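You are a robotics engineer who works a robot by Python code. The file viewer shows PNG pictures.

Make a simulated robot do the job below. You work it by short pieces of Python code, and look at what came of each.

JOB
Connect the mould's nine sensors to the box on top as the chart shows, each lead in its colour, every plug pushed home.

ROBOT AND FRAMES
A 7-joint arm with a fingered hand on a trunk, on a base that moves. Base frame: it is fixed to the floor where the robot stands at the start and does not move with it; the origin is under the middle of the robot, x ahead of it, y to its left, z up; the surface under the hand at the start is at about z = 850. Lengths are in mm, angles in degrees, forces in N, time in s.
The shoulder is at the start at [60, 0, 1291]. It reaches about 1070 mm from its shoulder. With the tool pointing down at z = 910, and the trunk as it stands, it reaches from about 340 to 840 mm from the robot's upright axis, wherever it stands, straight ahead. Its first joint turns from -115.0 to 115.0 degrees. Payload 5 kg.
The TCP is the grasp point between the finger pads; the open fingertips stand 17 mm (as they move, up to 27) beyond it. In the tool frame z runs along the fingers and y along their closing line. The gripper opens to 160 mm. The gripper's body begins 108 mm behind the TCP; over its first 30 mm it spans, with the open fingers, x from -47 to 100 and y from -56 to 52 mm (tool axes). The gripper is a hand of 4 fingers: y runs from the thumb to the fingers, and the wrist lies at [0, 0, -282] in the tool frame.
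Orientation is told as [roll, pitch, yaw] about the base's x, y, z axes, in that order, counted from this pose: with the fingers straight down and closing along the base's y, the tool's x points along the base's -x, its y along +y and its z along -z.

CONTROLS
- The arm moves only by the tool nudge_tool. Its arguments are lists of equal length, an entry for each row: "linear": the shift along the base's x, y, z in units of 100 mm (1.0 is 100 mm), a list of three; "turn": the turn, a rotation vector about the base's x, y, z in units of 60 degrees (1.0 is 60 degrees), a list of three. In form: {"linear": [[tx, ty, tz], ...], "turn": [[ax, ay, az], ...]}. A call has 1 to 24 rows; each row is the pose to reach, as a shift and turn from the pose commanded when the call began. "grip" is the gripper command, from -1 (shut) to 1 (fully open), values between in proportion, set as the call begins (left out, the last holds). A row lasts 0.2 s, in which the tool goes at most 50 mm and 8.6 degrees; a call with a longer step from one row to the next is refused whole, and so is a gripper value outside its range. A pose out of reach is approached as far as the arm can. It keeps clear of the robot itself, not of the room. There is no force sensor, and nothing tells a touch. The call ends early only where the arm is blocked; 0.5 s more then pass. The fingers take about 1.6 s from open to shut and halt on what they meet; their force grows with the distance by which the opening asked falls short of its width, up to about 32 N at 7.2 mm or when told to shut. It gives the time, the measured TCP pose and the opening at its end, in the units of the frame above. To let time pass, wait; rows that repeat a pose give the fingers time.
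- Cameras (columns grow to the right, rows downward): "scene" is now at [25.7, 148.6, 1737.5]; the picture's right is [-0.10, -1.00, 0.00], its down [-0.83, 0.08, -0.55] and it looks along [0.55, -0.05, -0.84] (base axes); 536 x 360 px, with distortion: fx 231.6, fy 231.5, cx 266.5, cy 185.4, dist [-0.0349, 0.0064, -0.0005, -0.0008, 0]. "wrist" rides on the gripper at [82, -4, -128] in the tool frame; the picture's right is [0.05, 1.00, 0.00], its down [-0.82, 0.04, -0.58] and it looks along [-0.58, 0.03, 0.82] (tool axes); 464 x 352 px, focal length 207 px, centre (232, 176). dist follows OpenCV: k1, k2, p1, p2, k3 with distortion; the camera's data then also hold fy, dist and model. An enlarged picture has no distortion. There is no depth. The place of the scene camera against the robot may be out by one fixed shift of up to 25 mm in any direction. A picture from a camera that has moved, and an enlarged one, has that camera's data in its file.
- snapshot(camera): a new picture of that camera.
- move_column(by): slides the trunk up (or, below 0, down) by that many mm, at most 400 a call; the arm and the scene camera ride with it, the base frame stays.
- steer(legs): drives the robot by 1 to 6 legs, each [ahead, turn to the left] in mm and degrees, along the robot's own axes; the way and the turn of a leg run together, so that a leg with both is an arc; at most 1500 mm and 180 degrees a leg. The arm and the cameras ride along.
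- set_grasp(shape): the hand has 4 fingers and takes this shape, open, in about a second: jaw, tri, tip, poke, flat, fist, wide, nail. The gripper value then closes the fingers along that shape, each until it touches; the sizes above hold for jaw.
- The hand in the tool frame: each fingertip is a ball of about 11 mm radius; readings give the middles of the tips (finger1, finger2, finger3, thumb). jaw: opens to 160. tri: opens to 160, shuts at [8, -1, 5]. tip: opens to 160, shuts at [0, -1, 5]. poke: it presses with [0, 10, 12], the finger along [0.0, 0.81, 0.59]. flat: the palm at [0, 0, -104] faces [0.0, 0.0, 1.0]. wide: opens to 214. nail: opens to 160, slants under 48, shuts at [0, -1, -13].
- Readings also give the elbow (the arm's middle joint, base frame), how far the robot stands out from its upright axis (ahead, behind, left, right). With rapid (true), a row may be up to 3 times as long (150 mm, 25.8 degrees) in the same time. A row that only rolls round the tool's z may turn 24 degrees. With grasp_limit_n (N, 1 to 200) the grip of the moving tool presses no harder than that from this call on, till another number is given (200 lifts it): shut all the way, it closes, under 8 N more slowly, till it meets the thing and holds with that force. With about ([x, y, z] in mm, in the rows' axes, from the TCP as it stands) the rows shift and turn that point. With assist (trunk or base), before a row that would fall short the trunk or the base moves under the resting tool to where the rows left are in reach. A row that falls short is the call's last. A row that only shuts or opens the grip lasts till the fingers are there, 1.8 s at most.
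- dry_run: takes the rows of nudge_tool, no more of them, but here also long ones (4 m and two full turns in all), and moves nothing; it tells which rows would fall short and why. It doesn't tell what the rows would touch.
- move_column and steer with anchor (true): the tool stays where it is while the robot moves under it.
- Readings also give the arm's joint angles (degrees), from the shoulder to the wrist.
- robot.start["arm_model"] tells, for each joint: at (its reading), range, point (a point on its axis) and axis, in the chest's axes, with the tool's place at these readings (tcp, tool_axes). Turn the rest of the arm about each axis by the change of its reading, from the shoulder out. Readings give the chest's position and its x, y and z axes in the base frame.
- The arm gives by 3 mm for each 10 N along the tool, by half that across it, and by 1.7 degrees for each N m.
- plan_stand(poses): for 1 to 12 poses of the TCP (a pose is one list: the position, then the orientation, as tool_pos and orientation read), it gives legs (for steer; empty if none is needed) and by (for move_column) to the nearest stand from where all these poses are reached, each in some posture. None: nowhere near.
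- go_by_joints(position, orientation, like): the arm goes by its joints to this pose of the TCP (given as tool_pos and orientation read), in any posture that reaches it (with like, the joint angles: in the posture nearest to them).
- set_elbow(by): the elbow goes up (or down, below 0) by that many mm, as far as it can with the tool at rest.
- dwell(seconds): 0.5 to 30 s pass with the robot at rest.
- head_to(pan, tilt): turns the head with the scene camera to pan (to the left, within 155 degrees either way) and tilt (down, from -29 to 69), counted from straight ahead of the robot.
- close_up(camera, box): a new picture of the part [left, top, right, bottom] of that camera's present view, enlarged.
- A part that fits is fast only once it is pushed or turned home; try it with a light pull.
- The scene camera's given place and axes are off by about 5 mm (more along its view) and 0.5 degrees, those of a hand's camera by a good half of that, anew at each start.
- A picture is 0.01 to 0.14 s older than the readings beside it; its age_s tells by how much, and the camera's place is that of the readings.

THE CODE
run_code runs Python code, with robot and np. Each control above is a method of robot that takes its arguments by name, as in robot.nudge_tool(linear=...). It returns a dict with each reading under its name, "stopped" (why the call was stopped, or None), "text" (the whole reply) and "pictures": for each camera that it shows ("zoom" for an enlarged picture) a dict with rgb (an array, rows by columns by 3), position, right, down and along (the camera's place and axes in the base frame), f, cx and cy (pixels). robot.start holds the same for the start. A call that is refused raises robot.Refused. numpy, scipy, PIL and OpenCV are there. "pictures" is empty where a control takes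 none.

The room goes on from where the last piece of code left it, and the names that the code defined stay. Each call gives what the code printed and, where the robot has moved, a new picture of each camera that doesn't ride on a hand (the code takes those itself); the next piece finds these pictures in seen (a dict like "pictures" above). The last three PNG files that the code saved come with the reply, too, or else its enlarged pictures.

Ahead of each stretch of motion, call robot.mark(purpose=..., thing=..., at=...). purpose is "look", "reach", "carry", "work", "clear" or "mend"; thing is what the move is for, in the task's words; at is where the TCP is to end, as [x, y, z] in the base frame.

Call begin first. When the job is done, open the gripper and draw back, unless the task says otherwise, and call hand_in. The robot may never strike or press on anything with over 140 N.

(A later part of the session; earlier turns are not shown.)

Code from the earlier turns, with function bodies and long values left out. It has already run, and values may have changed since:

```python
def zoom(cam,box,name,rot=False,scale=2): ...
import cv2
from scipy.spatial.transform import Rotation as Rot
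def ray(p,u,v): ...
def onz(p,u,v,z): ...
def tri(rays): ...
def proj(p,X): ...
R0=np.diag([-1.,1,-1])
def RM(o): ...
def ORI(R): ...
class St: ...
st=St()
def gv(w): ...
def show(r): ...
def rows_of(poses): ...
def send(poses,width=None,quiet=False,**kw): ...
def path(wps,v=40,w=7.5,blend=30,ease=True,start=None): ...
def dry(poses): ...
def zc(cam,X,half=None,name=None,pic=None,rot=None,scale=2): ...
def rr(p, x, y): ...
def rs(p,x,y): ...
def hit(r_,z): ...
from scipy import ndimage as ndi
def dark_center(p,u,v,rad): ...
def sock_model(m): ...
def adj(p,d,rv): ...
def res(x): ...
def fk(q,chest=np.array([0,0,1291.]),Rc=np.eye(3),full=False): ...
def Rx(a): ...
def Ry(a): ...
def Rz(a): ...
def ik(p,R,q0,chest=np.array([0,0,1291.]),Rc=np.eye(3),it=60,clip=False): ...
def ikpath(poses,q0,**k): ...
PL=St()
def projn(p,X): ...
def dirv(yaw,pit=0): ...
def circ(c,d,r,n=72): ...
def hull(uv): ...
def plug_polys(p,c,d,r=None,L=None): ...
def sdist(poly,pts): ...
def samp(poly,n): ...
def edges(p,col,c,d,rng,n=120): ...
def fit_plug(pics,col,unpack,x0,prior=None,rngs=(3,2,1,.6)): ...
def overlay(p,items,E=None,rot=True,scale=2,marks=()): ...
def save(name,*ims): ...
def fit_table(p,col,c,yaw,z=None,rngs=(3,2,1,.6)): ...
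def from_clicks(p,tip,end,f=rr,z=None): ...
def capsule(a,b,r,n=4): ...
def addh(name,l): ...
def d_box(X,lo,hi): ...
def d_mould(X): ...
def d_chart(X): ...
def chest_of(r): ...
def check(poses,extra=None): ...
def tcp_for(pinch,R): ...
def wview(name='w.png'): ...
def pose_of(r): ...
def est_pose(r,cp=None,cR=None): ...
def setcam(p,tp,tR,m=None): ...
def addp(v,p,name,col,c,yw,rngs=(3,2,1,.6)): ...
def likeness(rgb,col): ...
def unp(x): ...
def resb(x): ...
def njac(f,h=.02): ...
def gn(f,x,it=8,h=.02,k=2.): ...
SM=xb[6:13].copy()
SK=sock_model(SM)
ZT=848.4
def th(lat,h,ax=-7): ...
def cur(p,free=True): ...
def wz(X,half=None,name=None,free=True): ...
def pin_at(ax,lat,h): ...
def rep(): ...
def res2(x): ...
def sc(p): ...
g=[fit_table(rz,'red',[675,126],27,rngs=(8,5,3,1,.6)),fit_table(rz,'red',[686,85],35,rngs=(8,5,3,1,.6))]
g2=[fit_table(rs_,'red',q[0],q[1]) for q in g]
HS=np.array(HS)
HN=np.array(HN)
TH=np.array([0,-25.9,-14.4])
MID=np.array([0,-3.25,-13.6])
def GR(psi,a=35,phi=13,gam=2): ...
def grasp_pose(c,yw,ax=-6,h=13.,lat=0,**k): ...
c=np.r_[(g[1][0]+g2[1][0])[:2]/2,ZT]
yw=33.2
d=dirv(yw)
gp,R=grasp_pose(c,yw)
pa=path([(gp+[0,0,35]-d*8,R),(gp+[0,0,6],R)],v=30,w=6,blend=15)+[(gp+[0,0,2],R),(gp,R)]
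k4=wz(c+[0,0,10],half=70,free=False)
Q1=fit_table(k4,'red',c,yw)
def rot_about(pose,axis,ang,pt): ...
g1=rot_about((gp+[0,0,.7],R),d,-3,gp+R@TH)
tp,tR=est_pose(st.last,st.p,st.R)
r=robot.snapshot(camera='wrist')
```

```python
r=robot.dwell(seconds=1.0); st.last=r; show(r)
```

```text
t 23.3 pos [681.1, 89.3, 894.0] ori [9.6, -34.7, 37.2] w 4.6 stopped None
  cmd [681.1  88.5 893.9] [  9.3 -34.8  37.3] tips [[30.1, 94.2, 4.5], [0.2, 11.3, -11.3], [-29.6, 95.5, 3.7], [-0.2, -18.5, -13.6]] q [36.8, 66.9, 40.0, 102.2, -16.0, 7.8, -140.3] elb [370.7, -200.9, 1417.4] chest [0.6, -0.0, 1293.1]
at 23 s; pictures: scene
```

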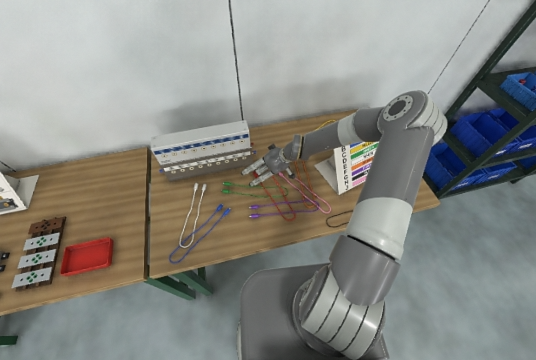

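```python
G0=Ry(-35)@R0   # tool axes in the upright 'plug' frame
def toolcam(p): return setcam(p,np.zeros(3),G0)   # camera in a hand-fixed frame H: x ahead, y left, z up
def edges_hand(p,col,c,d,rng,balls,n=240):
    key='like_'+col
    if key not in p: p[key]=likeness(p['rgb'],col); p['blur']=cv2.GaussianBlur(p['rgb'].astype(np.float32),(0,0),.7)
    E=edges(p,col,c,d,rng,n)
    if not len(E): return E
    rear=hull(projn(p,circ(c-d*(PL.L/2-.6),d,PL.r))); scl=p['f']/((c-p['position'])@p['along'])
    onrear=np.abs(sdist(rear,E))<max(rng,.4*scl)
    keep=np.ones(len(E),bool)
    for X,rad in balls:
        v=X-p['position']; v/=np.linalg.norm(v); keep&=sdist(hull(projn(p,circ(X,v,rad+.9))),E)>0
    rc=projn(p,c-d*PL.L/2)[0]; fc=projn(p,c+d*PL.L/2)[0]
    lower=((E-rc)@(rc-fc))>-.2*PL.r*scl*np.linalg.norm(rc-fc)
    return E[keep|(onrear&lower)]
def inhand(col,x0=None,name='a.png',p=None,rngs=(3,2,1,.5,.3)):
    if p is None:
        pw=robot.snapshot(camera='wrist')['pictures']['wrist']; u,v=projn(toolcam(pw),G0@np.array([4,-3,-5.]))[0]
        p=robot.close_up(camera='wrist',box=[u-38.7,v-29.4,u+38.7,v+29.4])['pictures']['zoom']
    p=toolcam(p); ft=st.last['fingertips']; balls=[(G0@ft[1],10.6),(G0@ft[3],12.3)]
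    x=np.array(x0 if x0 is not None else HX0,float); xp=x.copy(); un=lambda x:(x[:3],dirv(x[3],x[4]))
    for rg in rngs:
        c_,d_=un(x); E=edges_hand(p,col,c_,d_,max(2,rg*p['f']/((c_-p['position'])@p['along'])),balls)
        f=lambda x:np.r_[sdist(plug_polys(p,*un(x))[0],E)/max(1,rg*2),(x-xp)/[6,6,6,15,15]]
        x,sd,rs_=gn(f,x,it=8,h=.03,k=.7)
    im=overlay(p,[un(x)],E)
    if name: save(name,im)
    print('in hand',x.round(2).tolist(),'sd',sd.round(2).tolist(),'res',round(float(np.median(np.abs(rs_))),2),len(E))
    st.hp=p; st.him=im
    return x
mid=G0@np.array([0,-3.4,-12.5]); HX0=np.r_[mid+[6,0,-8],-3,0]
print(HX0)
hx=inhand('red')
def ahead(hx):
    d_=dirv(hx[3],hx[4]); front=hx[:3]+d_*PL.L/2
    return [round(float((G0@t-front)@d_+r_),1) for t,r_ in zip(st.last['fingertips'],(11,11,11,12.3))]
print('fingers ahead of the plug face',ahead(hx), 'balls',[(G0@t).round(1) for t in st.last['fingertips']])
```

```text
[-1.2 -3.4  2.2 -3.   0. ]
in hand [-3.23, -3.31, -0.14, -1.98, -11.65] sd [0.36, 0.24, 0.21, 1.18, 0.91] res 0.35 78
fingers ahead of the plug face [-20.3, -8.5, 20.0, -7.6] balls [array([-22.1,  94.2, -21. ]), array([-6.6, 11.3,  9.1]), array([26.4, 95.5, 13.9]), array([ -7.6, -18.5,  11.3])]
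at 23 s; pictures: a.png
```

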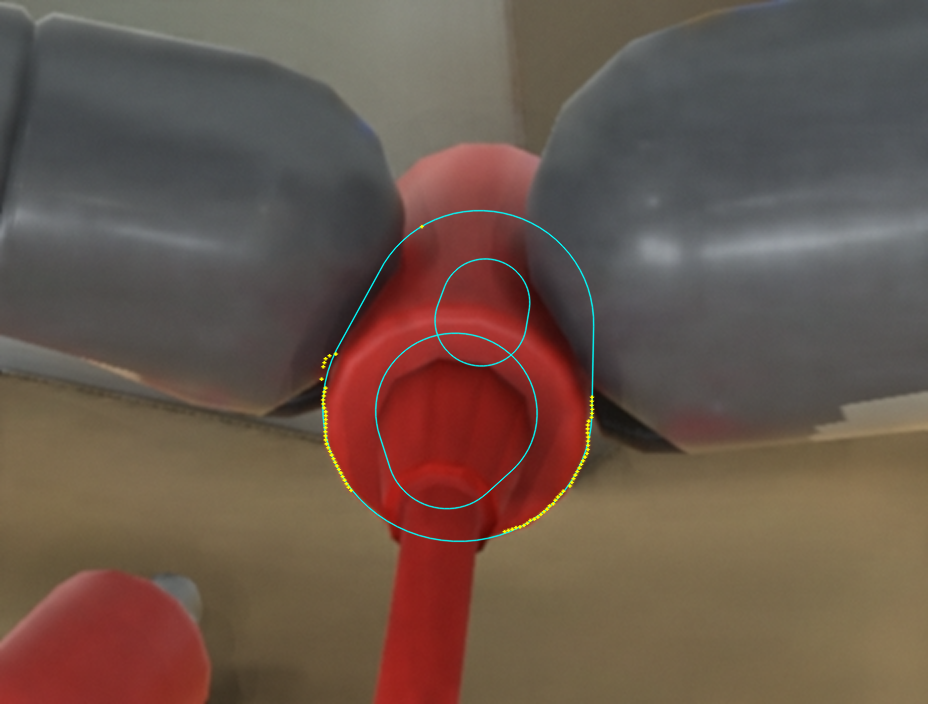

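```python
def likeness(rgb,col):
    x=cv2.GaussianBlur(rgb.astype(np.float32),(0,0),.7)+6; Rr,G,B=x[...,0],x[...,1],x[...,2]; sg=lambda t:1/(1+np.exp(-np.clip(t/.035,-30,30)))
    rg=np.log(Rr/G); gb=np.log(G/B); v=np.log(x.mean(2))
    if col=='white': return sg(.2-(rg+gb))*sg(.2+(rg+gb))*sg(.15-abs(rg))*sg(v-np.log(130))
    if col=='black': return sg((np.log(62)-v)/2)*sg(.25-abs(rg+gb))
    return dict(orange=lambda:sg(rg-.36)*sg(gb-.15)*sg(1.1-rg)*sg(gb-.3*rg),green=lambda:sg(-rg-.15)*sg(gb),yellow=lambda:sg(gb-.55)*sg(.33-rg)*sg(rg+.2),
      blue=lambda:sg(-rg-.1)*sg(-gb-.22),purple=lambda:sg(-gb-.2)*sg(rg-.05)*sg(-gb-rg-.02),pink=lambda:sg(rg-.18)*sg(-gb-.0)*sg(rg+gb+.02),red=lambda:sg(rg-.28)*sg(.35*rg+.03-abs(gb)))[col]()
hx=inhand('red',np.r_[-2.5,-3.3,2.3,-2,0],name=None); im0=st.him
print(ahead(hx))
robot.mark(purpose='carry',thing='red lead to mould socket A',at=(SK['A']-[20,3,0]).tolist())
r=send(path([(st.p+[-30,25,22],Rz(-10)@st.R)],v=20,w=4),grasp_limit_n=12)
r=robot.dwell(seconds=.8); st.last=r; show(r)
hx=inhand('red',hx,name=None); print(ahead(hx))
save('a.png',im0); save('b.png',st.him)
```

```text
in hand [-2.34, -3.39, 1.75, -2.43, 0.22] sd [0.38, 0.04, 0.17, 0.21, 0.28] res 0.32 86
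[-26.7, -7.7, 21.7, -6.1]
t 24.5 pos [651.9, 112.7, 916.9] ori [9.2, -34.8, 27.4] w 5.1 stopped None
  cmd [651.1 113.5 915.9] [  9.3 -34.8  27.3] tips [[30.1, 94.2, 4.5], [0.2, 11.3, -11.3], [-29.6, 95.5, 3.7], [-0.2, -18.5, -13.6]] q [30.6, 58.1, 35.2, 113.6, -4.5, -7.8, -127.3] elb [367.6, -157.1, 1468.8] chest [0.7, 0.1, 1293.1]
t 25.4 pos [651.8, 113.0, 916.9] ori [9.3, -34.8, 27.6] w 5.6 stopped None
  cmd [651.1 113.5 915.9] [  9.3 -34.8  27.3] tips [[30.5, 97.4, 2.4], [0.2, 11.3, -11.3], [-30.4, 97.3, 2.8], [-0.2, -18.5, -13.6]] q [30.6, 58.1, 35.3, 113.6, -4.6, -7.7, -127.3] elb [372.1, -156.5, 1470.5] chest [0.6, -0.0, 1293.1]
in hand [-0.07, -3.27, -0.16, -0.7, 14.88] sd [0.28, 0.04, 0.13, 0.24, 0.32] res 0.24 95
[-31.7, -6.9, 25.6, -5.7]
at 25 s; pictures: scene, a.png, b.png
```

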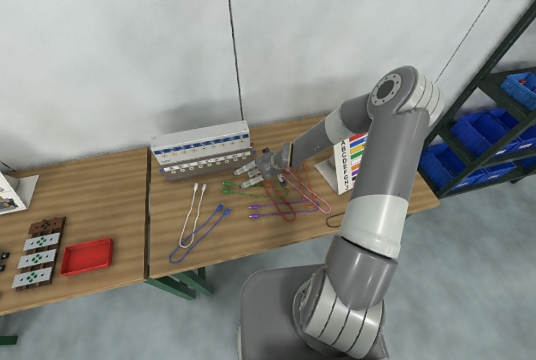

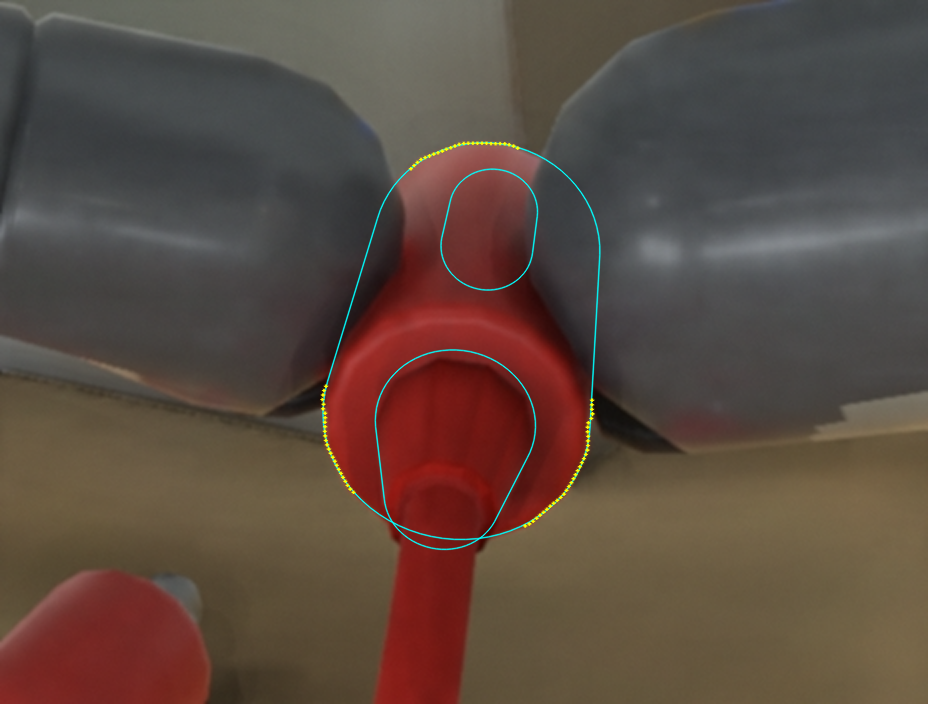

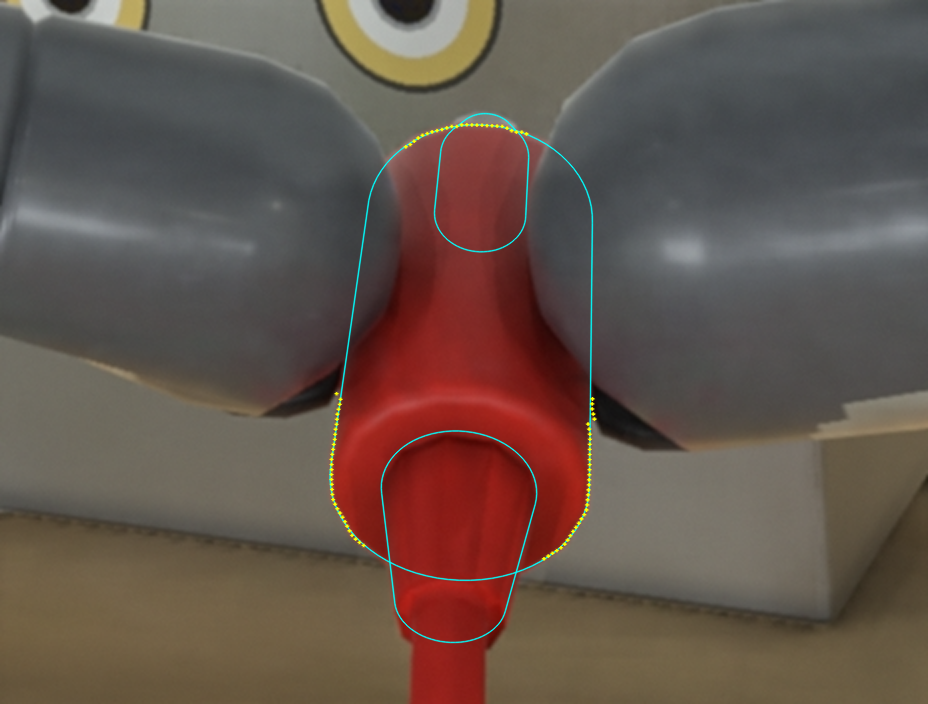

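```python
robot.mark(purpose='mend',thing='red lead, first plug',at=st.p.tolist())
def tips(r): print('t',r['t'],'w',r['width'],r['fingertips'])
r=robot.dwell(seconds=1.5); st.last=r; tips(r)
r=send([(st.p,st.R)],grasp_limit_n=4,quiet=True); tips(r)
for i in range(3):
    r=robot.dwell(seconds=1.0); st.last=r; tips(r)
hx=inhand('red',hx); print(ahead(hx))
```

```text
t 26.9 w 5.6 [[30.5, 97.4, 2.4], [0.2, 11.3, -11.3], [-30.4, 97.3, 2.8], [-0.2, -18.5, -13.6]]
t 27.6 w 5.6 [[29.4, 103.3, -0.1], [0.2, 11.3, -11.3], [-30.1, 103.7, -0.2], [-0.2, -18.5, -13.6]]
t 28.7 w 5.5 [[30.5, 110.4, -4.2], [0.2, 11.3, -11.3], [-30.1, 110.4, -4.1], [-0.2, -18.5, -13.6]]
t 29.7 w 5.5 [[30.5, 110.4, -4.2], [0.2, 11.3, -11.3], [-30.1, 110.4, -4.1], [-0.2, -18.5, -13.6]]
t 30.7 w 5.5 [[30.5, 110.4, -4.2], [0.2, 11.3, -11.3], [-30.1, 110.4, -4.1], [-0.2, -18.5, -13.6]]
in hand [0.03, -3.27, -0.27, -1.0, 15.25] sd [0.28, 0.04, 0.13, 0.24, 0.33] res 0.2 95
[-34.8, -7.0, 22.3, -5.6]
at 31 s; pictures: scene, a.png
```

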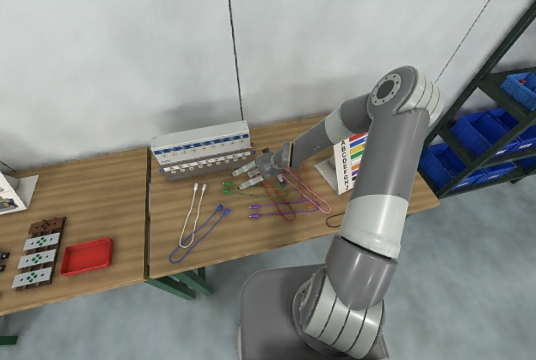

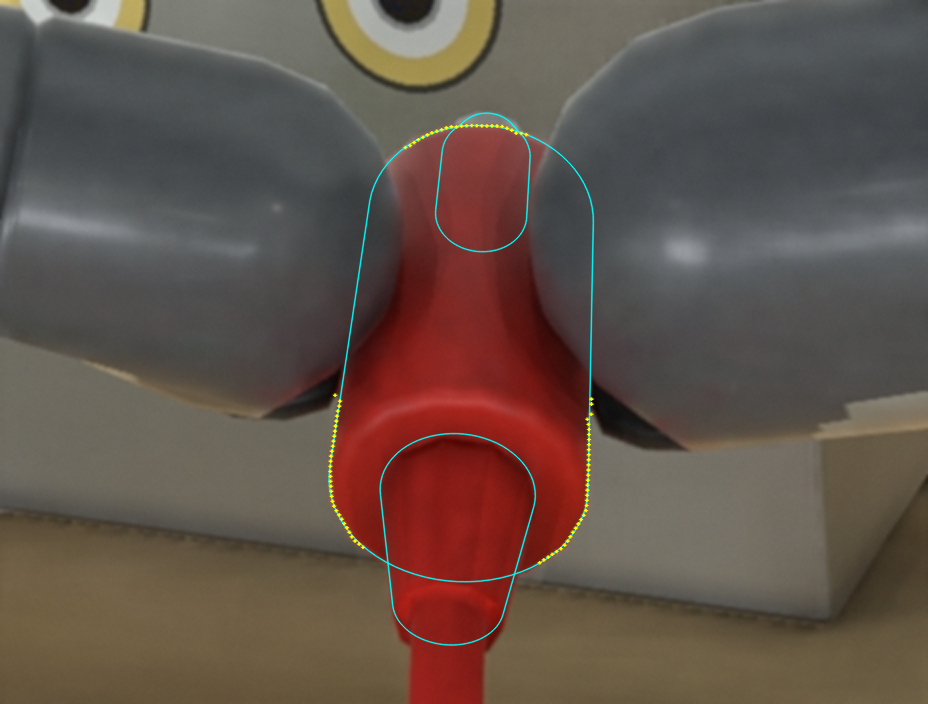

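```python
robot.mark(purpose='mend',thing='red lead, first plug',at=g1[0].tolist())
pa=path([(g1[0]+[0,0,22],g1[1]),(g1[0]+[0,0,8],g1[1])],v=22,w=5,blend=10)+[(g1[0]+[0,0,3],g1[1]),(g1[0]+[0,0,1.5],g1[1])]
r=send(pa,quiet=True)
def GR(psi,a=45,rho=9,gam=1.5): return Rz(psi)@Rx(rho)@Rz(gam)@Ry(-a)@R0
def grasp_pose(c,yw,ax=-19.3,h=14.,lat=0,**k):
    R=GR(yw,**k); m=np.r_[c[:2],0]+dirv(yw)*ax+dirv(yw+90)*(-1.3+lat); p=m-R@MID; p[2]=ZT+h-(R@TH)[2]; return p,R
gp,R=grasp_pose(c,yw)
r=send([(st.p,st.R),(st.p,st.R),(st.p,st.R)]+path([(gp+[0,0,22],R)],v=12,w=5),width=26); rep()
k4=wz(c+[0,0,8],half=50)
ZA=849.2+PL.r
Q1=fit_table(k4,'red',c,yw,rngs=(5,3,2,1,.6)); print((Q1[0]-c)@Rz(yw),Q1[1],Q1[3:])
def fit_free(p,col,c,yw):
    un=lambda x:(x[:3],dirv(x[3])); x,E,e,n=fit_plug([p],col,un,np.r_[c[:3],yw],rngs=(1,.5)); return x,e,n
x,e,n=fit_free(k4,'red',Q1[0],Q1[1]); print((x[:3]-c)@Rz(yw),x[3],e,n)
save('a.png',overlay(k4,[(Q1[0],dirv(Q1[1]))])); wview();
```

```text
t 35.3 pos [672.3, 82.9, 879.4] ori [12.6, -44.3, 25.8] w 26.2 stopped None
  cmd [672.7  81.8 878.4] [ 12.7 -44.5  25.8] tips [[29.9, 124.8, -14.7], [0.0, 23.8, -10.9], [-30.2, 125.1, -15.5], [-0.5, -26.3, -11.7]] q [46.2, 74.8, 44.5, 109.2, -11.1, -10.5, -140.5] elb [343.9, -255.8, 1360.4] chest [-0.4, 0.4, 1289.8]
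off [-0.   0.8  0.6] rot [-0.06, 0.23, 0.01]
tips [[-44.6, 128.5, 39.5], [-18.1, 26.5, 42.0], [-2.5, 123.2, 82.1], [-17.0, -23.1, 35.1]]
[1.2 0.5 8.2] 35.47040667265926 (0.24521254742966864, 100)
[1.2 0.5 8.1] 35.469161523210914 0.23338713246495313 100
at 35 s; pictures: scene, a.png, w.png
```

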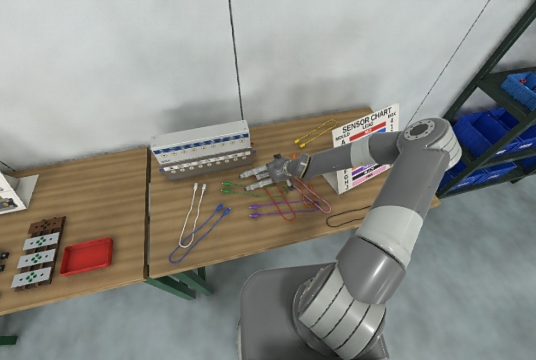

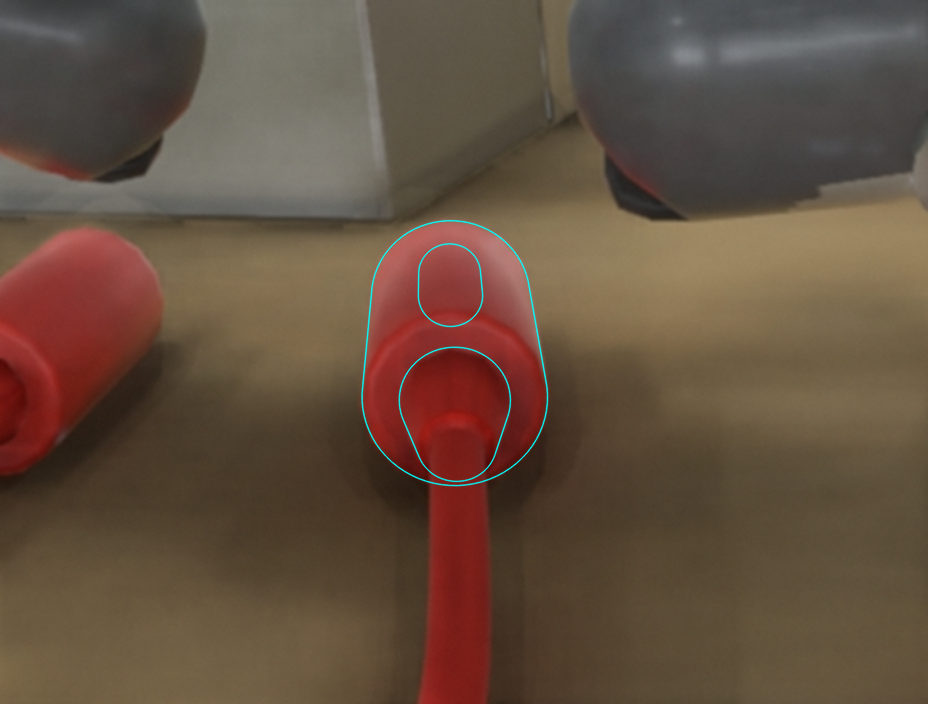

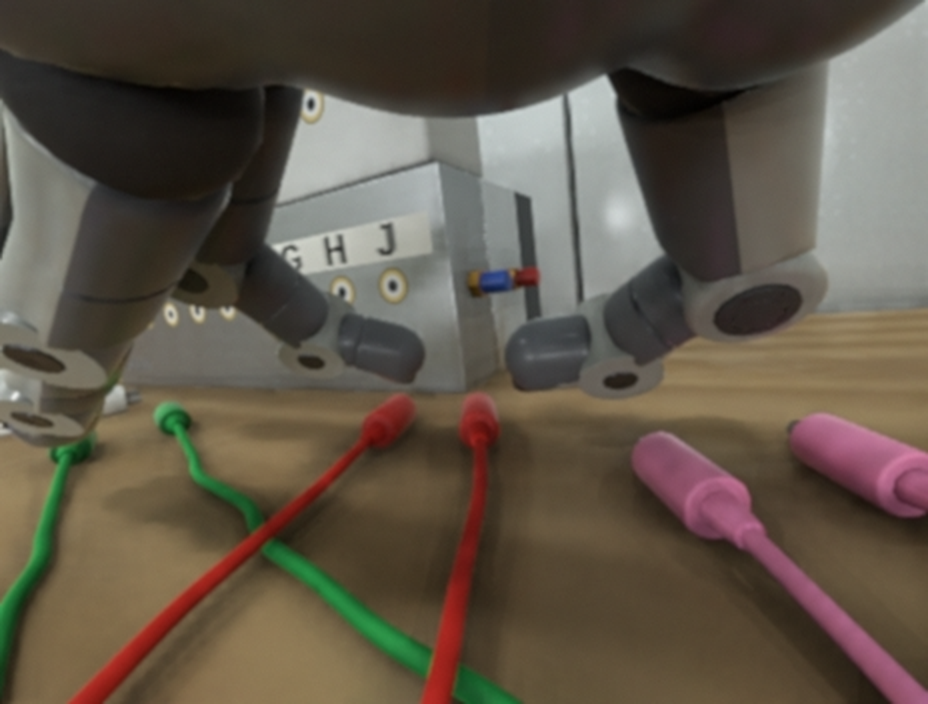

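```python
c=np.r_[Q1[0][:2],ZT]; yw=Q1[1]; d=dirv(yw); l=dirv(yw+90)
TH=np.array([0,-25.9,-13.]); MID=np.array([0,-2.5,-12.4])
gp,R=grasp_pose(c,yw)
pa=[(gp+[0,0,12],R),(gp+[0,0,4],R),(gp,R)]
r=send(pa); rep()
k5=wz(c+[0,0,10],half=55,free=False,name='a.png')
r=send([(gp,R)],width=0,grasp_limit_n=5); rep()
G0=Ry(-45)@R0
HX0=np.r_[G0@[0,-3.4,-12.5]+[19.3,0,-8],-1.5,0]
hx=inhand('red',name='b.png'); print(HX0,ahead(hx))
```

```text
t 36.1 pos [672.5, 79.3, 857.6] ori [12.6, -44.4, 27.9] w 26.3 stopped None
  cmd [673.3  81.2 857.4] [ 12.7 -44.5  28. ] tips [[29.9, 124.8, -14.7], [0.0, 23.8, -10.9], [-30.2, 125.1, -15.5], [0.1, -26.5, -13.7]] q [46.8, 78.4, 44.6, 106.4, -14.9, -7.9, -142.4] elb [343.2, -258.4, 1341.4] chest [-0.5, -0.1, 1289.9]
off [-1.5 -0.2  0.5] rot [-0.03, 0.14, -0.13]
tips [[-46.6, 126.8, 18.3], [-20.3, 24.7, 20.8], [-4.6, 121.3, 61.0], [-21.2, -25.3, 14.9]]
t 37.8 pos [671.3, 81.6, 858.5] ori [12.8, -44.3, 27.8] w 4.7 stopped None
  cmd [673.3  81.2 857.4] [ 12.7 -44.5  28. ] tips [[30.7, 114.1, -5.7], [0.2, 10.4, -11.4], [-30.3, 111.6, -5.0], [-0.4, -19.0, -13.0]] q [46.8, 78.4, 44.6, 106.4, -14.8, -7.9, -142.3] elb [338.8, -261.1, 1340.4] chest [-0.6, 0.2, 1289.8]
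off [-1.3  1.2  0.9] rot [0.11, 0.2, -0.18]
tips [[-40.2, 118.8, 10.5], [-20.3, 12.8, 19.4], [3.6, 110.6, 52.2], [-20.3, -16.5, 16.3]]
in hand [13.89, -4.14, -1.11, 1.09, 0.22] sd [0.9, 0.05, 0.21, 0.25, 0.37] res 0.27 85
[10.5 -3.4  0.8 -1.5  0. ] [-40.2, -24.6, 3.5, -24.5]
at 38 s; pictures: scene, a.png, b.png
```

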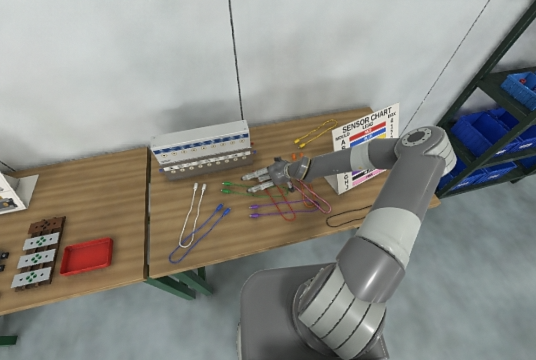

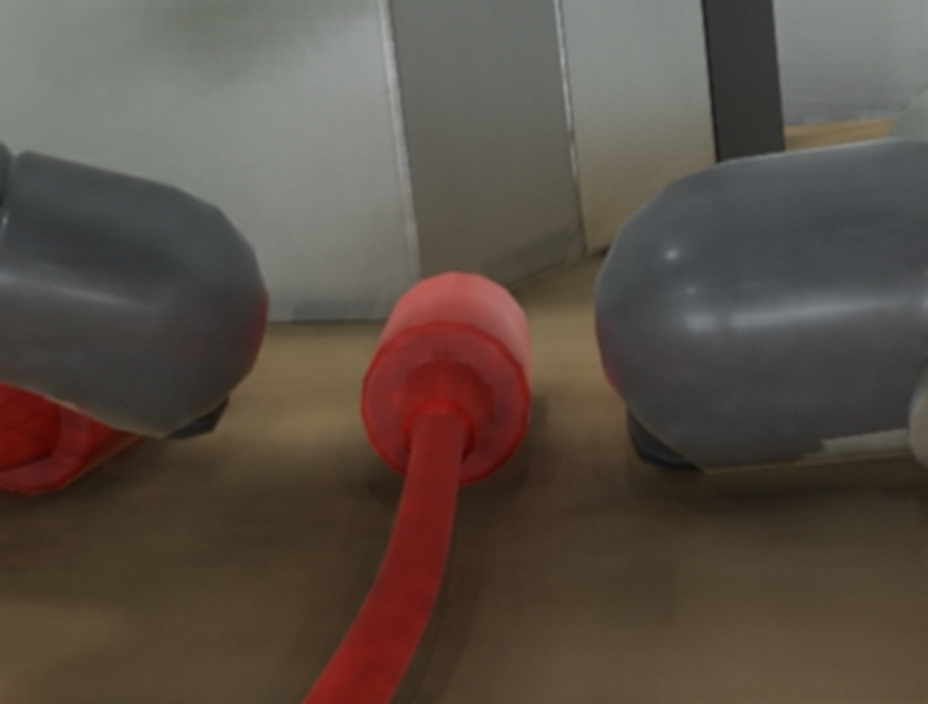

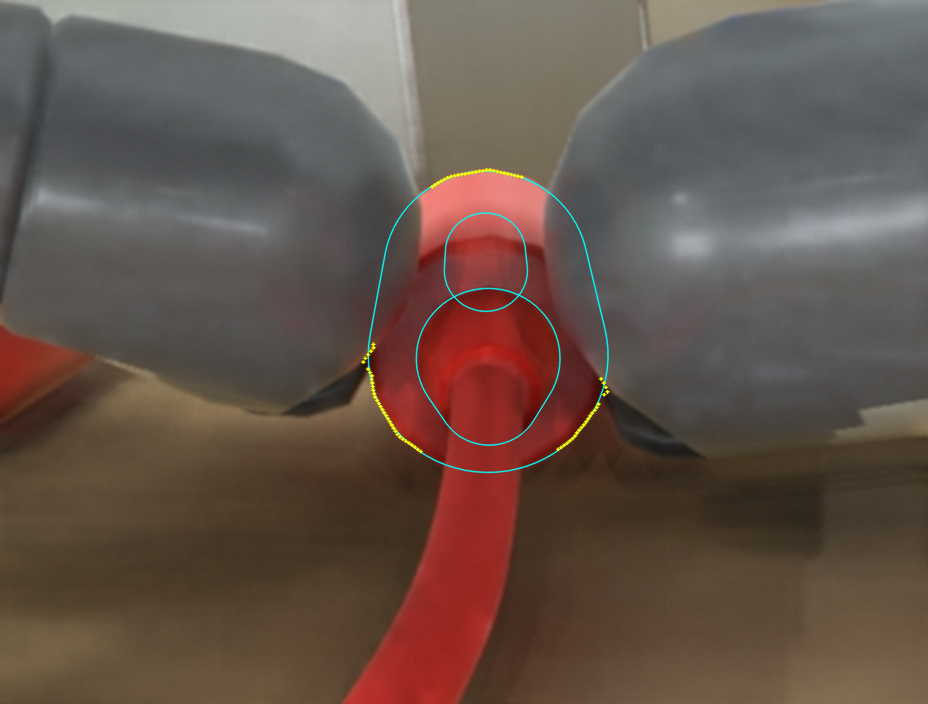

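```python
robot.mark(purpose='carry',thing='red lead to mould socket A',at=(SK['A']-[28,4,0]).tolist())
r=send([(gp+[0,0,z],R) for z in(3,9,18,30)]); rep()
hx=inhand('red',hx,name='a.png'); print(ahead(hx))
```

```text
t 39.1 pos [671.1, 81.0, 888.6] ori [12.6, -44.4, 28.0] w 4.8 stopped None
  cmd [673.3  81.2 887.4] [ 12.7 -44.5  28. ] tips [[30.0, 103.0, 1.2], [0.2, 10.4, -11.4], [-29.9, 100.8, 1.8], [-0.4, -19.0, -13.0]] q [47.1, 74.2, 45.4, 108.9, -14.1, -7.2, -140.6] elb [341.2, -258.5, 1364.9] chest [-0.5, 0.2, 1289.8]
off [-1.8  1.   0.5] rot [-0.04, 0.19, -0.13]
tips [[-35.2, 108.4, 33.8], [-20.8, 12.6, 49.0], [7.7, 100.7, 74.9], [-20.8, -16.7, 45.9]]
in hand [14.51, -4.12, -1.1, 1.08, 1.03] sd [1.13, 0.05, 0.27, 0.25, 0.46] res 0.26 79
[-36.0, -25.1, 7.5, -25.0]
at 39 s; pictures: scene, a.png
```

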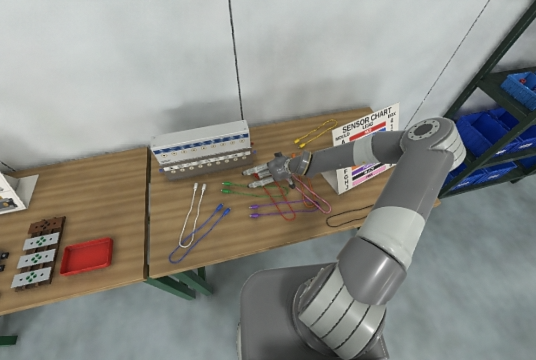

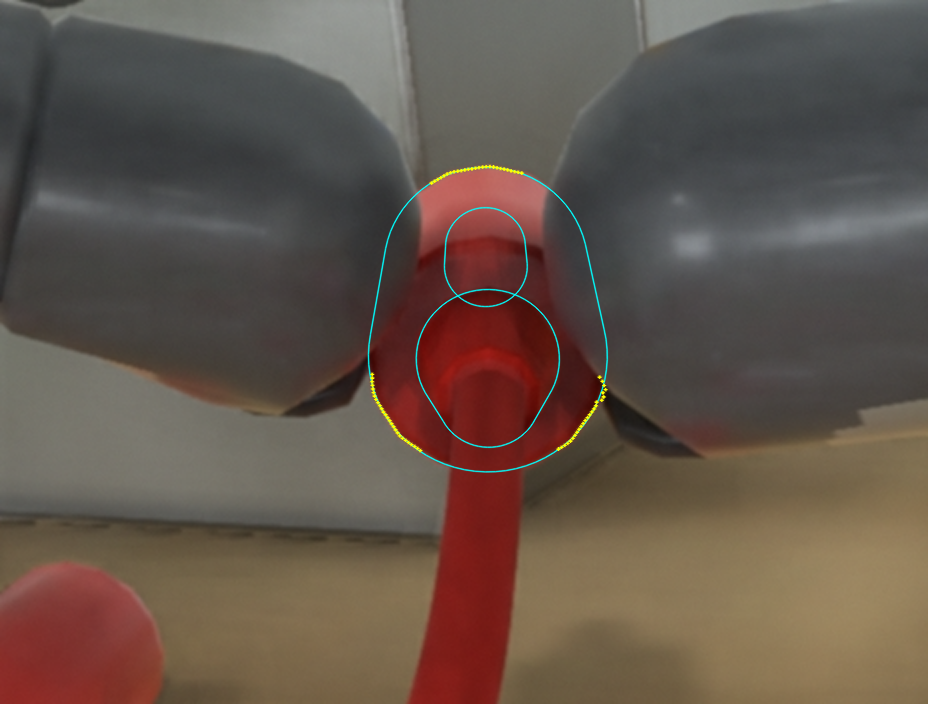

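```python
NF=dirv(SM[4]); LF=dirv(SM[4]+90); FF=Rz(SM[4])
def ins_pose(S,hx,gap,rho=25,dyaw=0,dpit=0):
    """pose that puts the pin tip `gap` mm before S, the plug square to the face"""
    Ph=Rz(hx[3])@Ry(-hx[4]); Rw=Rz(SM[4]+dyaw)@Ry(-dpit)@Rx(rho)@Ph.T   # hand frame H in the world
    tip=hx[:3]+dirv(hx[3],hx[4])*(PL.L/2+PL.pin)
    return S-NF*gap-Rw@tip,Rw@G0
p1,R1=ins_pose(SK['A'],hx,18)
Rm=Rot.from_matrix([st.R,R1]).mean([.55,.45]).as_matrix()
pa=path([(np.array([650,150,925.]),Rm),(p1-NF*22-LF*50+[0,0,8],R1),(p1,R1)],v=32,w=6,blend=40)
check(pa); r=send(pa)
hx=inhand('red',hx,name='a.png'); print(ahead(hx)); wview();
```

```text
clearance {'table': (35.8, 'th', 0), 'mould': (51.3, 'f3', 12), 'chart': (118.6, 'arm', 0)} rows 15
every row is in reach

t 42.5 pos [620.9, 482.2, 915.2] ori [32.5, -38.6, -14.0] w 4.5 stopped None
  cmd [621.9 480.7 916.3] [ 32.7 -38.6 -14.2] tips [[30.0, 103.0, 1.2], [0.2, 10.4, -11.4], [-29.9, 100.8, 1.8], [-0.4, -19.0, -13.0]] q [-2.8, 80.3, 54.3, 99.6, 47.7, -59.0, -112.7] elb [443.2, 49.5, 1333.8] chest [-0.5, 0.5, 1289.5]
in hand [21.29, -6.23, -1.92, -9.72, 9.43] sd [0.61, 0.07, 0.16, 0.4, 0.51] res 0.54 50
[-64.8, -32.6, -16.0, -26.9]
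at 42 s; pictures: scene, a.png, w.png
```

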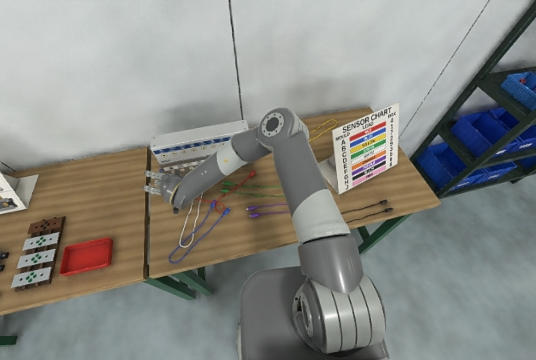

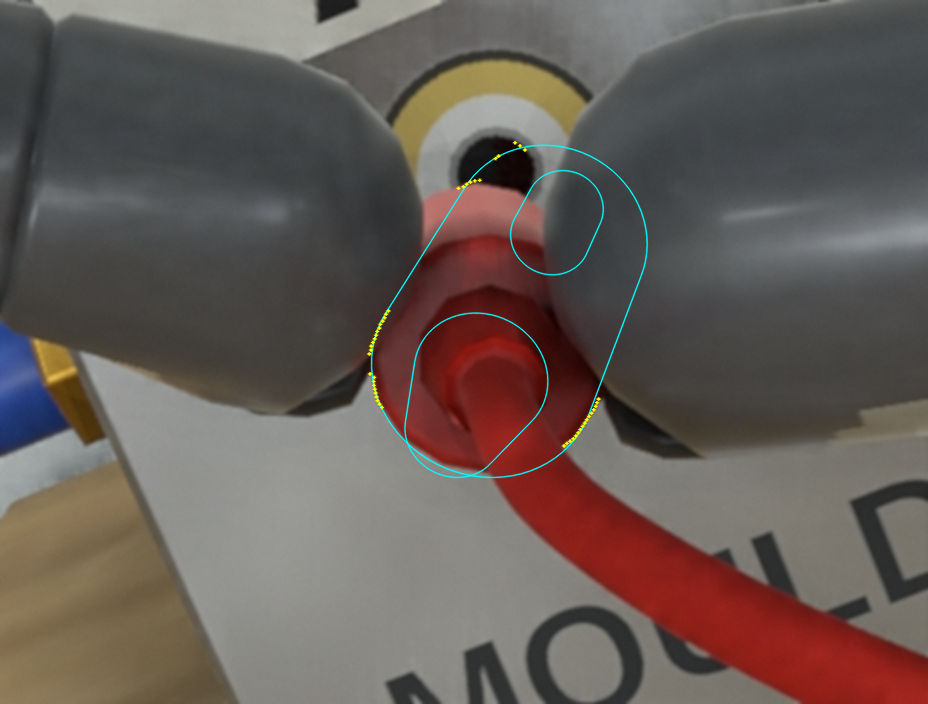

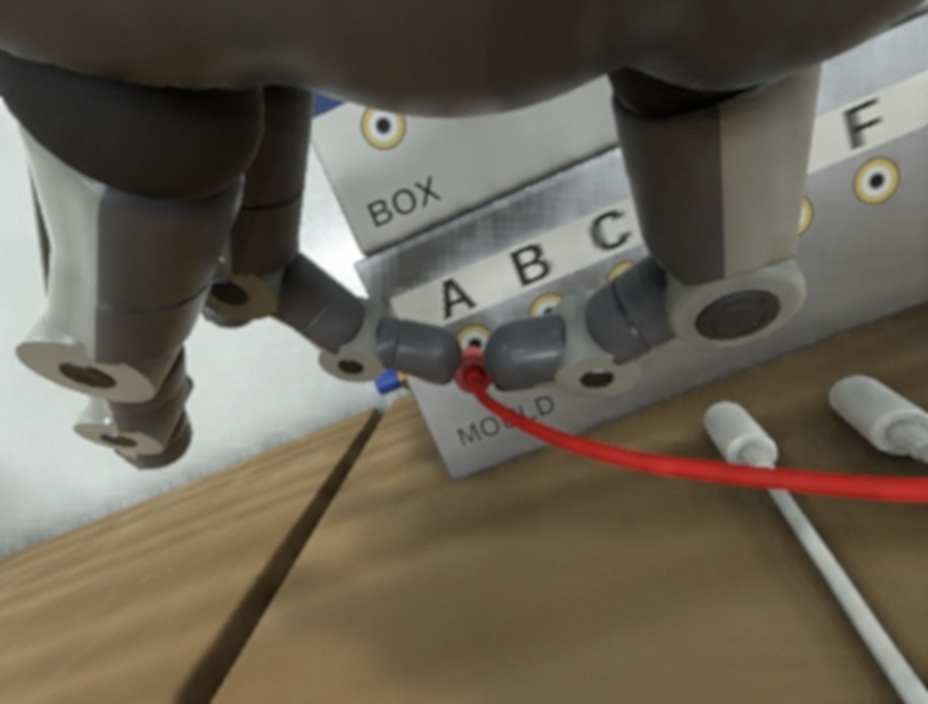

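```python
_lk=likeness
def likeness(rgb,col):
    x=cv2.GaussianBlur(rgb.astype(np.float32),(0,0),.7)+6; Rr,G,B=x[...,0],x[...,1],x[...,2]; sg=lambda t:1/(1+np.exp(-np.clip(t/.035,-30,30)))
    if col=='ring': return sg(np.log(G/B)-.42)*sg(.3-np.log(Rr/G))*sg(np.log(Rr/G)+.05)*sg(np.log(G/75))
    L=_lk(rgb,col)
    if col not in('white','black'): L=L*sg((x.max(2)-x.min(2)-22)/100)
    return L
def inhand(col,x0=None,name='a.png',p=None,rngs=(1.5,1,.5,.3),pri=(2,1.5,2,3,15)):
    if p is None:
        pw=robot.snapshot(camera='wrist')['pictures']['wrist']; u,v=projn(toolcam(pw),G0@np.array([2,-3,-6.]))[0]
        p=robot.close_up(camera='wrist',box=[u-38.7,v-29.4,u+38.7,v+29.4])['pictures']['zoom']
    p=toolcam({k:v for k,v in p.items() if not k.startswith('like')}); ft=st.last['fingertips']; balls=[(G0@ft[1],10.6),(G0@ft[3],12.3)]
    x=np.array(x0 if x0 is not None else HX0,float); xp=x.copy(); un=lambda x:(x[:3],dirv(x[3],x[4]))
    for rg in rngs:
        c_,d_=un(x); E=edges_hand(p,col,c_,d_,max(2,rg*p['f']/((c_-p['position'])@p['along'])),balls)
        f=lambda x:np.r_[sdist(plug_polys(p,*un(x))[0],E)/max(1.5,rg*3),(x-xp)/pri]
        x,sd,rs_=gn(f,x,it=8,h=.03,k=.7)
    im=overlay(p,[un(x)],E)
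    if name: save(name,im)
    print('in hand',x.round(2).tolist(),'sd',sd.round(2).tolist(),'res',round(float(np.median(np.abs(rs_))),2),len(E))
    st.hp=p; st.him=im; st.hE=E
    return x
hx_prev=np.array([14.2,-4.12,-1.1,1.08,1.0])
hx=inhand('red',hx_prev,name=None); print(ahead(hx))
RW,RY=7.3,11.
def ring_pts(S,r,n=48): 
    t=np.arange(n)*2*np.pi/n; return S+r*(np.cos(t)[:,None]*LF+np.sin(t)[:,None]*np.array([0,0,1.]))
def ring_edges(p,S,rng):
    if 'like_ring' not in p: p['like_ring']=likeness(p['rgb'],'ring'); p['blur']=cv2.GaussianBlur(p['rgb'].astype(np.float32),(0,0),.7)
    H,Wd=p['like_ring'].shape; out=[]; U=ring_pts(np.zeros(3),1); t=np.arange(RW-rng-1,RW+rng+1.01,.05)
    for u in U:
        uv=projn(p,S+t[:,None]*u)-.5
        if uv.min()<0 or uv[:,0].max()>Wd-1 or uv[:,1].max()>H-1: continue
        cl=np.stack([ndi.map_coordinates(p['blur'][...,j],[uv[:,1],uv[:,0]],order=1) for j in range(3)],1)
        lk=ndi.map_coordinates(p['like_ring'],[uv[:,1],uv[:,0]],order=1)
        k=np.convolve(lk,np.r_[np.ones(18),0,-np.ones(18)]/18,'same'); k[:19]=0;k[-19:]=0; i=k.argmax()
        ci,co=cl[i-18],cl[i+18]
        if k[i]<.6 or ci.min()<110 or ci.max()/ci.min()>1.25 or ci[2]<co[2]*1.4: continue
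        f=(cl[i-18:i+19]-co)@(ci-co)/((ci-co)**2).sum(); rr_=t[i-18]+.05*(np.clip(f,0,1).sum()-.5)
        out.append(projn(p,S+rr_*u)[0])
    return np.array(out).reshape(-1,2)
def on_face(p,E,S):
    D=np.array([ray(p,*e)[1] for e in E]); o=p['position']; return o+D*(((S-o)@NF)/(D@NF))[:,None]
tp,tR=est_pose(st.last,st.p,st.R)
ZP_={n:wz(SK[n]) for n in('1','F')}; ZP_['A']=setcam(st.hp,tp,tR)
ims=[]
for n,p in ZP_.items():
    S=SK[n].copy()
    for rg in(3,1.5):
        E=ring_edges(p,S,rg); X=on_face(p,E,SK[n])
        x,_,rs_=gn(lambda x:np.linalg.norm(X-SK[n]-x[0]*LF-[0,0,x[1]],axis=1)-x[2],[0,0,RW],k=.2); S=SK[n]+x[0]*LF+[0,0,x[1]]
    print(n,x.round(2).tolist(),len(E),rs_.std().round(2))
    ims.append(overlay(p,[],E,marks=[ring_pts(S,RY),ring_pts(S,3)],scale=1))
save('a.png',st.him); save('b.png',*ims)
```

```text
in hand [14.26, -3.94, -1.65, 2.21, -2.12] sd [1.08, 0.08, 0.25, 0.39, 0.41] res 0.2 86
[-32.5, -25.0, 8.6, -25.6]
1 [-1.16, 0.52, 6.67] 36 0.02
F [0.55, 0.3, 6.62] 48 0.02
A [-0.86, 0.78, 6.64] 18 0.02
at 42 s; pictures: a.png, b.png
```

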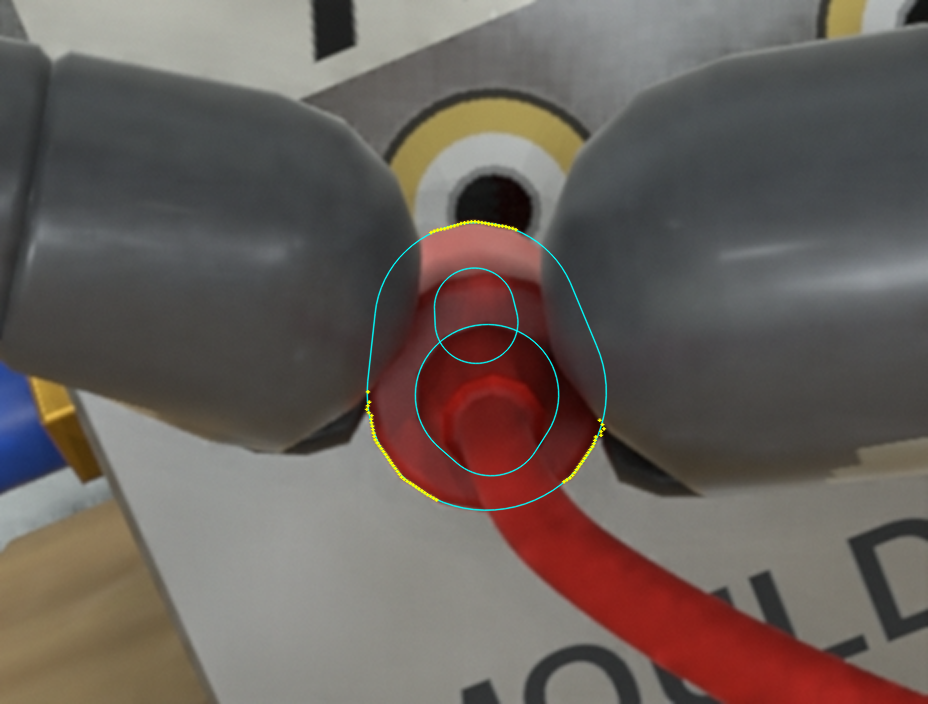

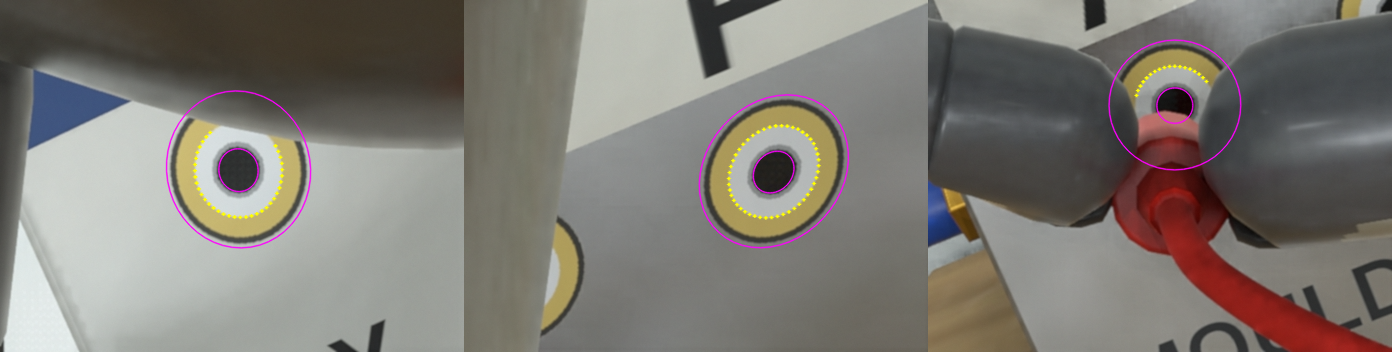

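```python
RW=6.65
def locate(target,others=None,free=True,verbose=True,first=None):
    """the target socket's place, from it and other visible sockets, with the hand at its best known pose"""
    tp,tR=est_pose(st.last,st.p,st.R) if free else est_pose(st.last)
    pw=setcam(robot.snapshot(camera='wrist')['pictures']['wrist'],tp,tR); H,Wd=pw['rgb'].shape[:2]
    obs={}; P={target:setcam(st.hp,tp,tR)} if first is None else first
    ring=likeness(pw['rgb'],'ring'); cand=[]
    for n in SK:
        if n==target: continue
        uv=projn(pw,ring_pts(SK[n],8.3,16))
        if (SK[n]-pw['position'])@pw['along']<30 or uv.min()<2 or uv[:,0].max()>Wd-3 or uv[:,1].max()>H-3: continue
        s=ndi.map_coordinates(ndi.maximum_filter(ring,3),[uv[:,1]-.5,uv[:,0]-.5],order=1).mean()
        if s>.25: cand.append((s,n))
    for s,n in sorted(cand)[::-1][:5]:
        u,v=projn(pw,SK[n])[0]; u=np.clip(u,38.7,Wd-38.7); v=np.clip(v,29.4,H-29.4)
        P[n]=setcam(robot.close_up(camera='wrist',box=[u-38.7,v-29.4,u+38.7,v+29.4])['pictures']['zoom'],tp,tR)
    for n,p in P.items():
        p.pop('like_ring',None); S=SK[n].copy(); ok=True
        for rg in(3,1.2):
            E=ring_edges(p,S,rg)
            if len(E)<7: ok=False; break
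            X=on_face(p,E,SK[n]); x,_,rs_=gn(lambda x:np.r_[np.linalg.norm(X-SK[n]-x[0]*LF-[0,0,x[1]],axis=1)-RW,x*.01],[0,0],k=.1); S=SK[n]+x[0]*LF+[0,0,x[1]]
        if ok and np.median(np.abs(rs_))<.15: obs[n]=(p,E[np.abs(rs_[:-2])<.25],x)
    def f(x):
        Q=Rot.from_rotvec(x[3:],degrees=True).as_matrix(); r=[x[:3]/[1.5,2,2],x[3:]/.2]
        for n,(p,E,_) in obs.items():
            S=SK[target]+FF@x[:3]+Q@(SK[n]-SK[target]); r.append((np.linalg.norm(on_face(p,E,S)-S,axis=1)-RW)/(.15 if n==target else .4))
        return np.concatenate(r)
    x,sd,rs_=gn(f,np.zeros(6))
    if verbose: print('socket',target,'shift',x.round(2).tolist(),'sd',sd[:3].round(2).tolist(),{n:(len(o[1]),o[2].round(1).tolist()) for n,o in obs.items()})
    st.tp,st.tR=tp,tR
    return SK[target]+FF@x[:3]
def plug_world(hx,tp,tR):
    Rw=tR@G0.T; d_=Rw@dirv(hx[3],hx[4]); return tp+Rw@hx[:3]+d_*(PL.L/2+PL.pin),d_
def report(S,hx,free=False):
    tp,tR=est_pose(st.last,st.p,st.R) if free else est_pose(st.last)
    tip,d_=plug_world(hx,tp,tR); dd=d_@FF
    print('tip-socket (in,left,up)',(tip-S)@FF,'yaw %.1f pitch %.1f'%(np.degrees(np.arctan2(dd[1],dd[0])),np.degrees(np.arcsin(dd[2]))),'give',(tp-st.p)@FF,(Rot.from_matrix(tR@st.R.T).as_rotvec(degrees=True)@FF).round(2).tolist(),'w',st.last['width'])
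def cmd_for(pose):
    """command that gives this true pose, by the present offset between the two"""
    return pose[0]-st.dp,st.dR.T@pose[1]
SA=locate('A'); report(SA,hx,True)
st.dp=st.tp-st.p; st.dR=st.tR@st.R.T
robot.mark(purpose='work',thing='red plug into mould socket A',at=ins_pose(SA,hx,-10)[0].tolist())
pa=[cmd_for(ins_pose(SA,hx,g)) for g in(12,6,2,-1,-3.5,-6)]
r=send(pa); hx2=inhand('red',hx,name='a.png'); report(SA,hx2)
```

```text
socket A shift [0.1, -0.86, 0.75, 0.0, 0.0, 0.0] sd [1.42, 0.09, 0.18] {'A': (18, [-0.9, 0.8])}
tip-socket (in,left,up) [-18.9   3.   -2.8] yaw 2.4 pitch -2.4 give [-0.5  0.7 -0.6] [-0.09, 0.02, 0.03] w 4.5
t 44.0 pos [644.5, 483.4, 918.6] ori [34.1, -40.8, -17.3] w 4.4 stopped None
  cmd [646.6 483.1 917.5] [ 34.1 -40.7 -17.5] tips [[30.3, 99.7, 1.0], [-0.1, 11.6, -10.6], [-29.9, 100.8, 1.8], [0.4, -18.6, -14.4]] q [-4.0, 81.0, 53.6, 96.4, 46.4, -60.0, -110.9] elb [443.1, 58.1, 1329.6] chest [-0.9, 0.3, 1289.5]
in hand [15.37, -3.38, -2.79, 0.64, -2.73] sd [0.81, 0.07, 0.2, 0.32, 0.33] res 0.18 104
tip-socket (in,left,up) [5.4 0.8 0.2] yaw -0.9 pitch -1.1 give [-2.2  0.9  0.9] [-0.05, -0.07, 0.26] w 4.4
at 44 s; pictures: scene, a.png
```

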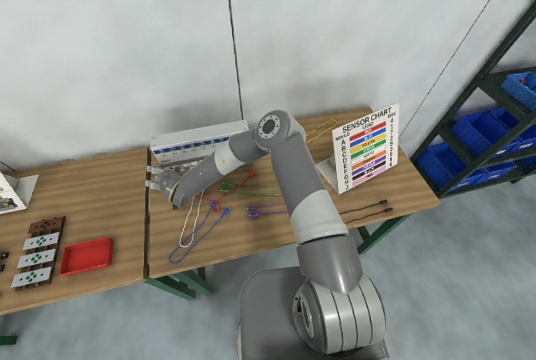

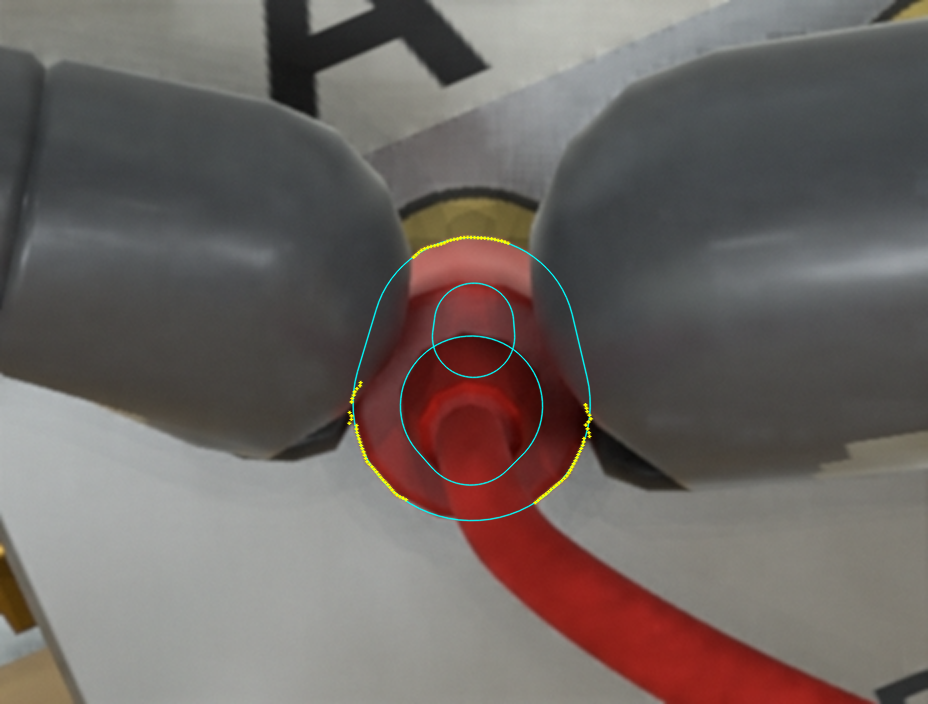

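```python
for g in(-9,-11.5,-14):
    r=send([cmd_for(ins_pose(SA,hx,g))],quiet=True); print(g,r['tool_pos'],r['fingertips'][1],r['fingertips'][3]); hx2=inhand('red',hx2,name='a.png'); report(SA,hx2)
```

```text
-9 [647.2, 483.9, 918.4] [-0.1, 11.6, -10.6] [0.4, -18.6, -14.4]
in hand [12.53, -3.36, -2.96, 0.34, -4.08] sd [0.75, 0.07, 0.19, 0.32, 0.3] res 0.2 105
tip-socket (in,left,up) [5.1 1.1 0.5] yaw -0.6 pitch -2.6 give [-2.7  0.9  2. ] [-0.07, 0.02, 0.24] w 4.4
-11.5 [649.4, 484.0, 918.5] [-0.1, 11.6, -10.6] [-0.2, -19.3, -14.4]
in hand [8.88, -3.71, -2.72, 1.38, -2.95] sd [0.67, 0.06, 0.17, 0.27, 0.28] res 0.17 111
tip-socket (in,left,up) [4.  0.8 0.8] yaw -0.2 pitch -1.0 give [-2.6  0.6  1.6] [-0.1, -0.04, 0.25] w 4.8
-14 [653.9, 484.3, 918.6] [0.1, 10.1, -11.4] [-0.2, -19.3, -14.4]
in hand [5.88, -4.02, -3.18, 0.97, -1.14] sd [0.57, 0.09, 0.15, 0.43, 0.28] res 0.22 100
tip-socket (in,left,up) [4.9 0.2 1.1] yaw -1.4 pitch 0.4 give [-1.3  0.5  1.9] [-0.03, -0.03, 0.21] w 5.1
at 46 s; pictures: scene, a.png
```

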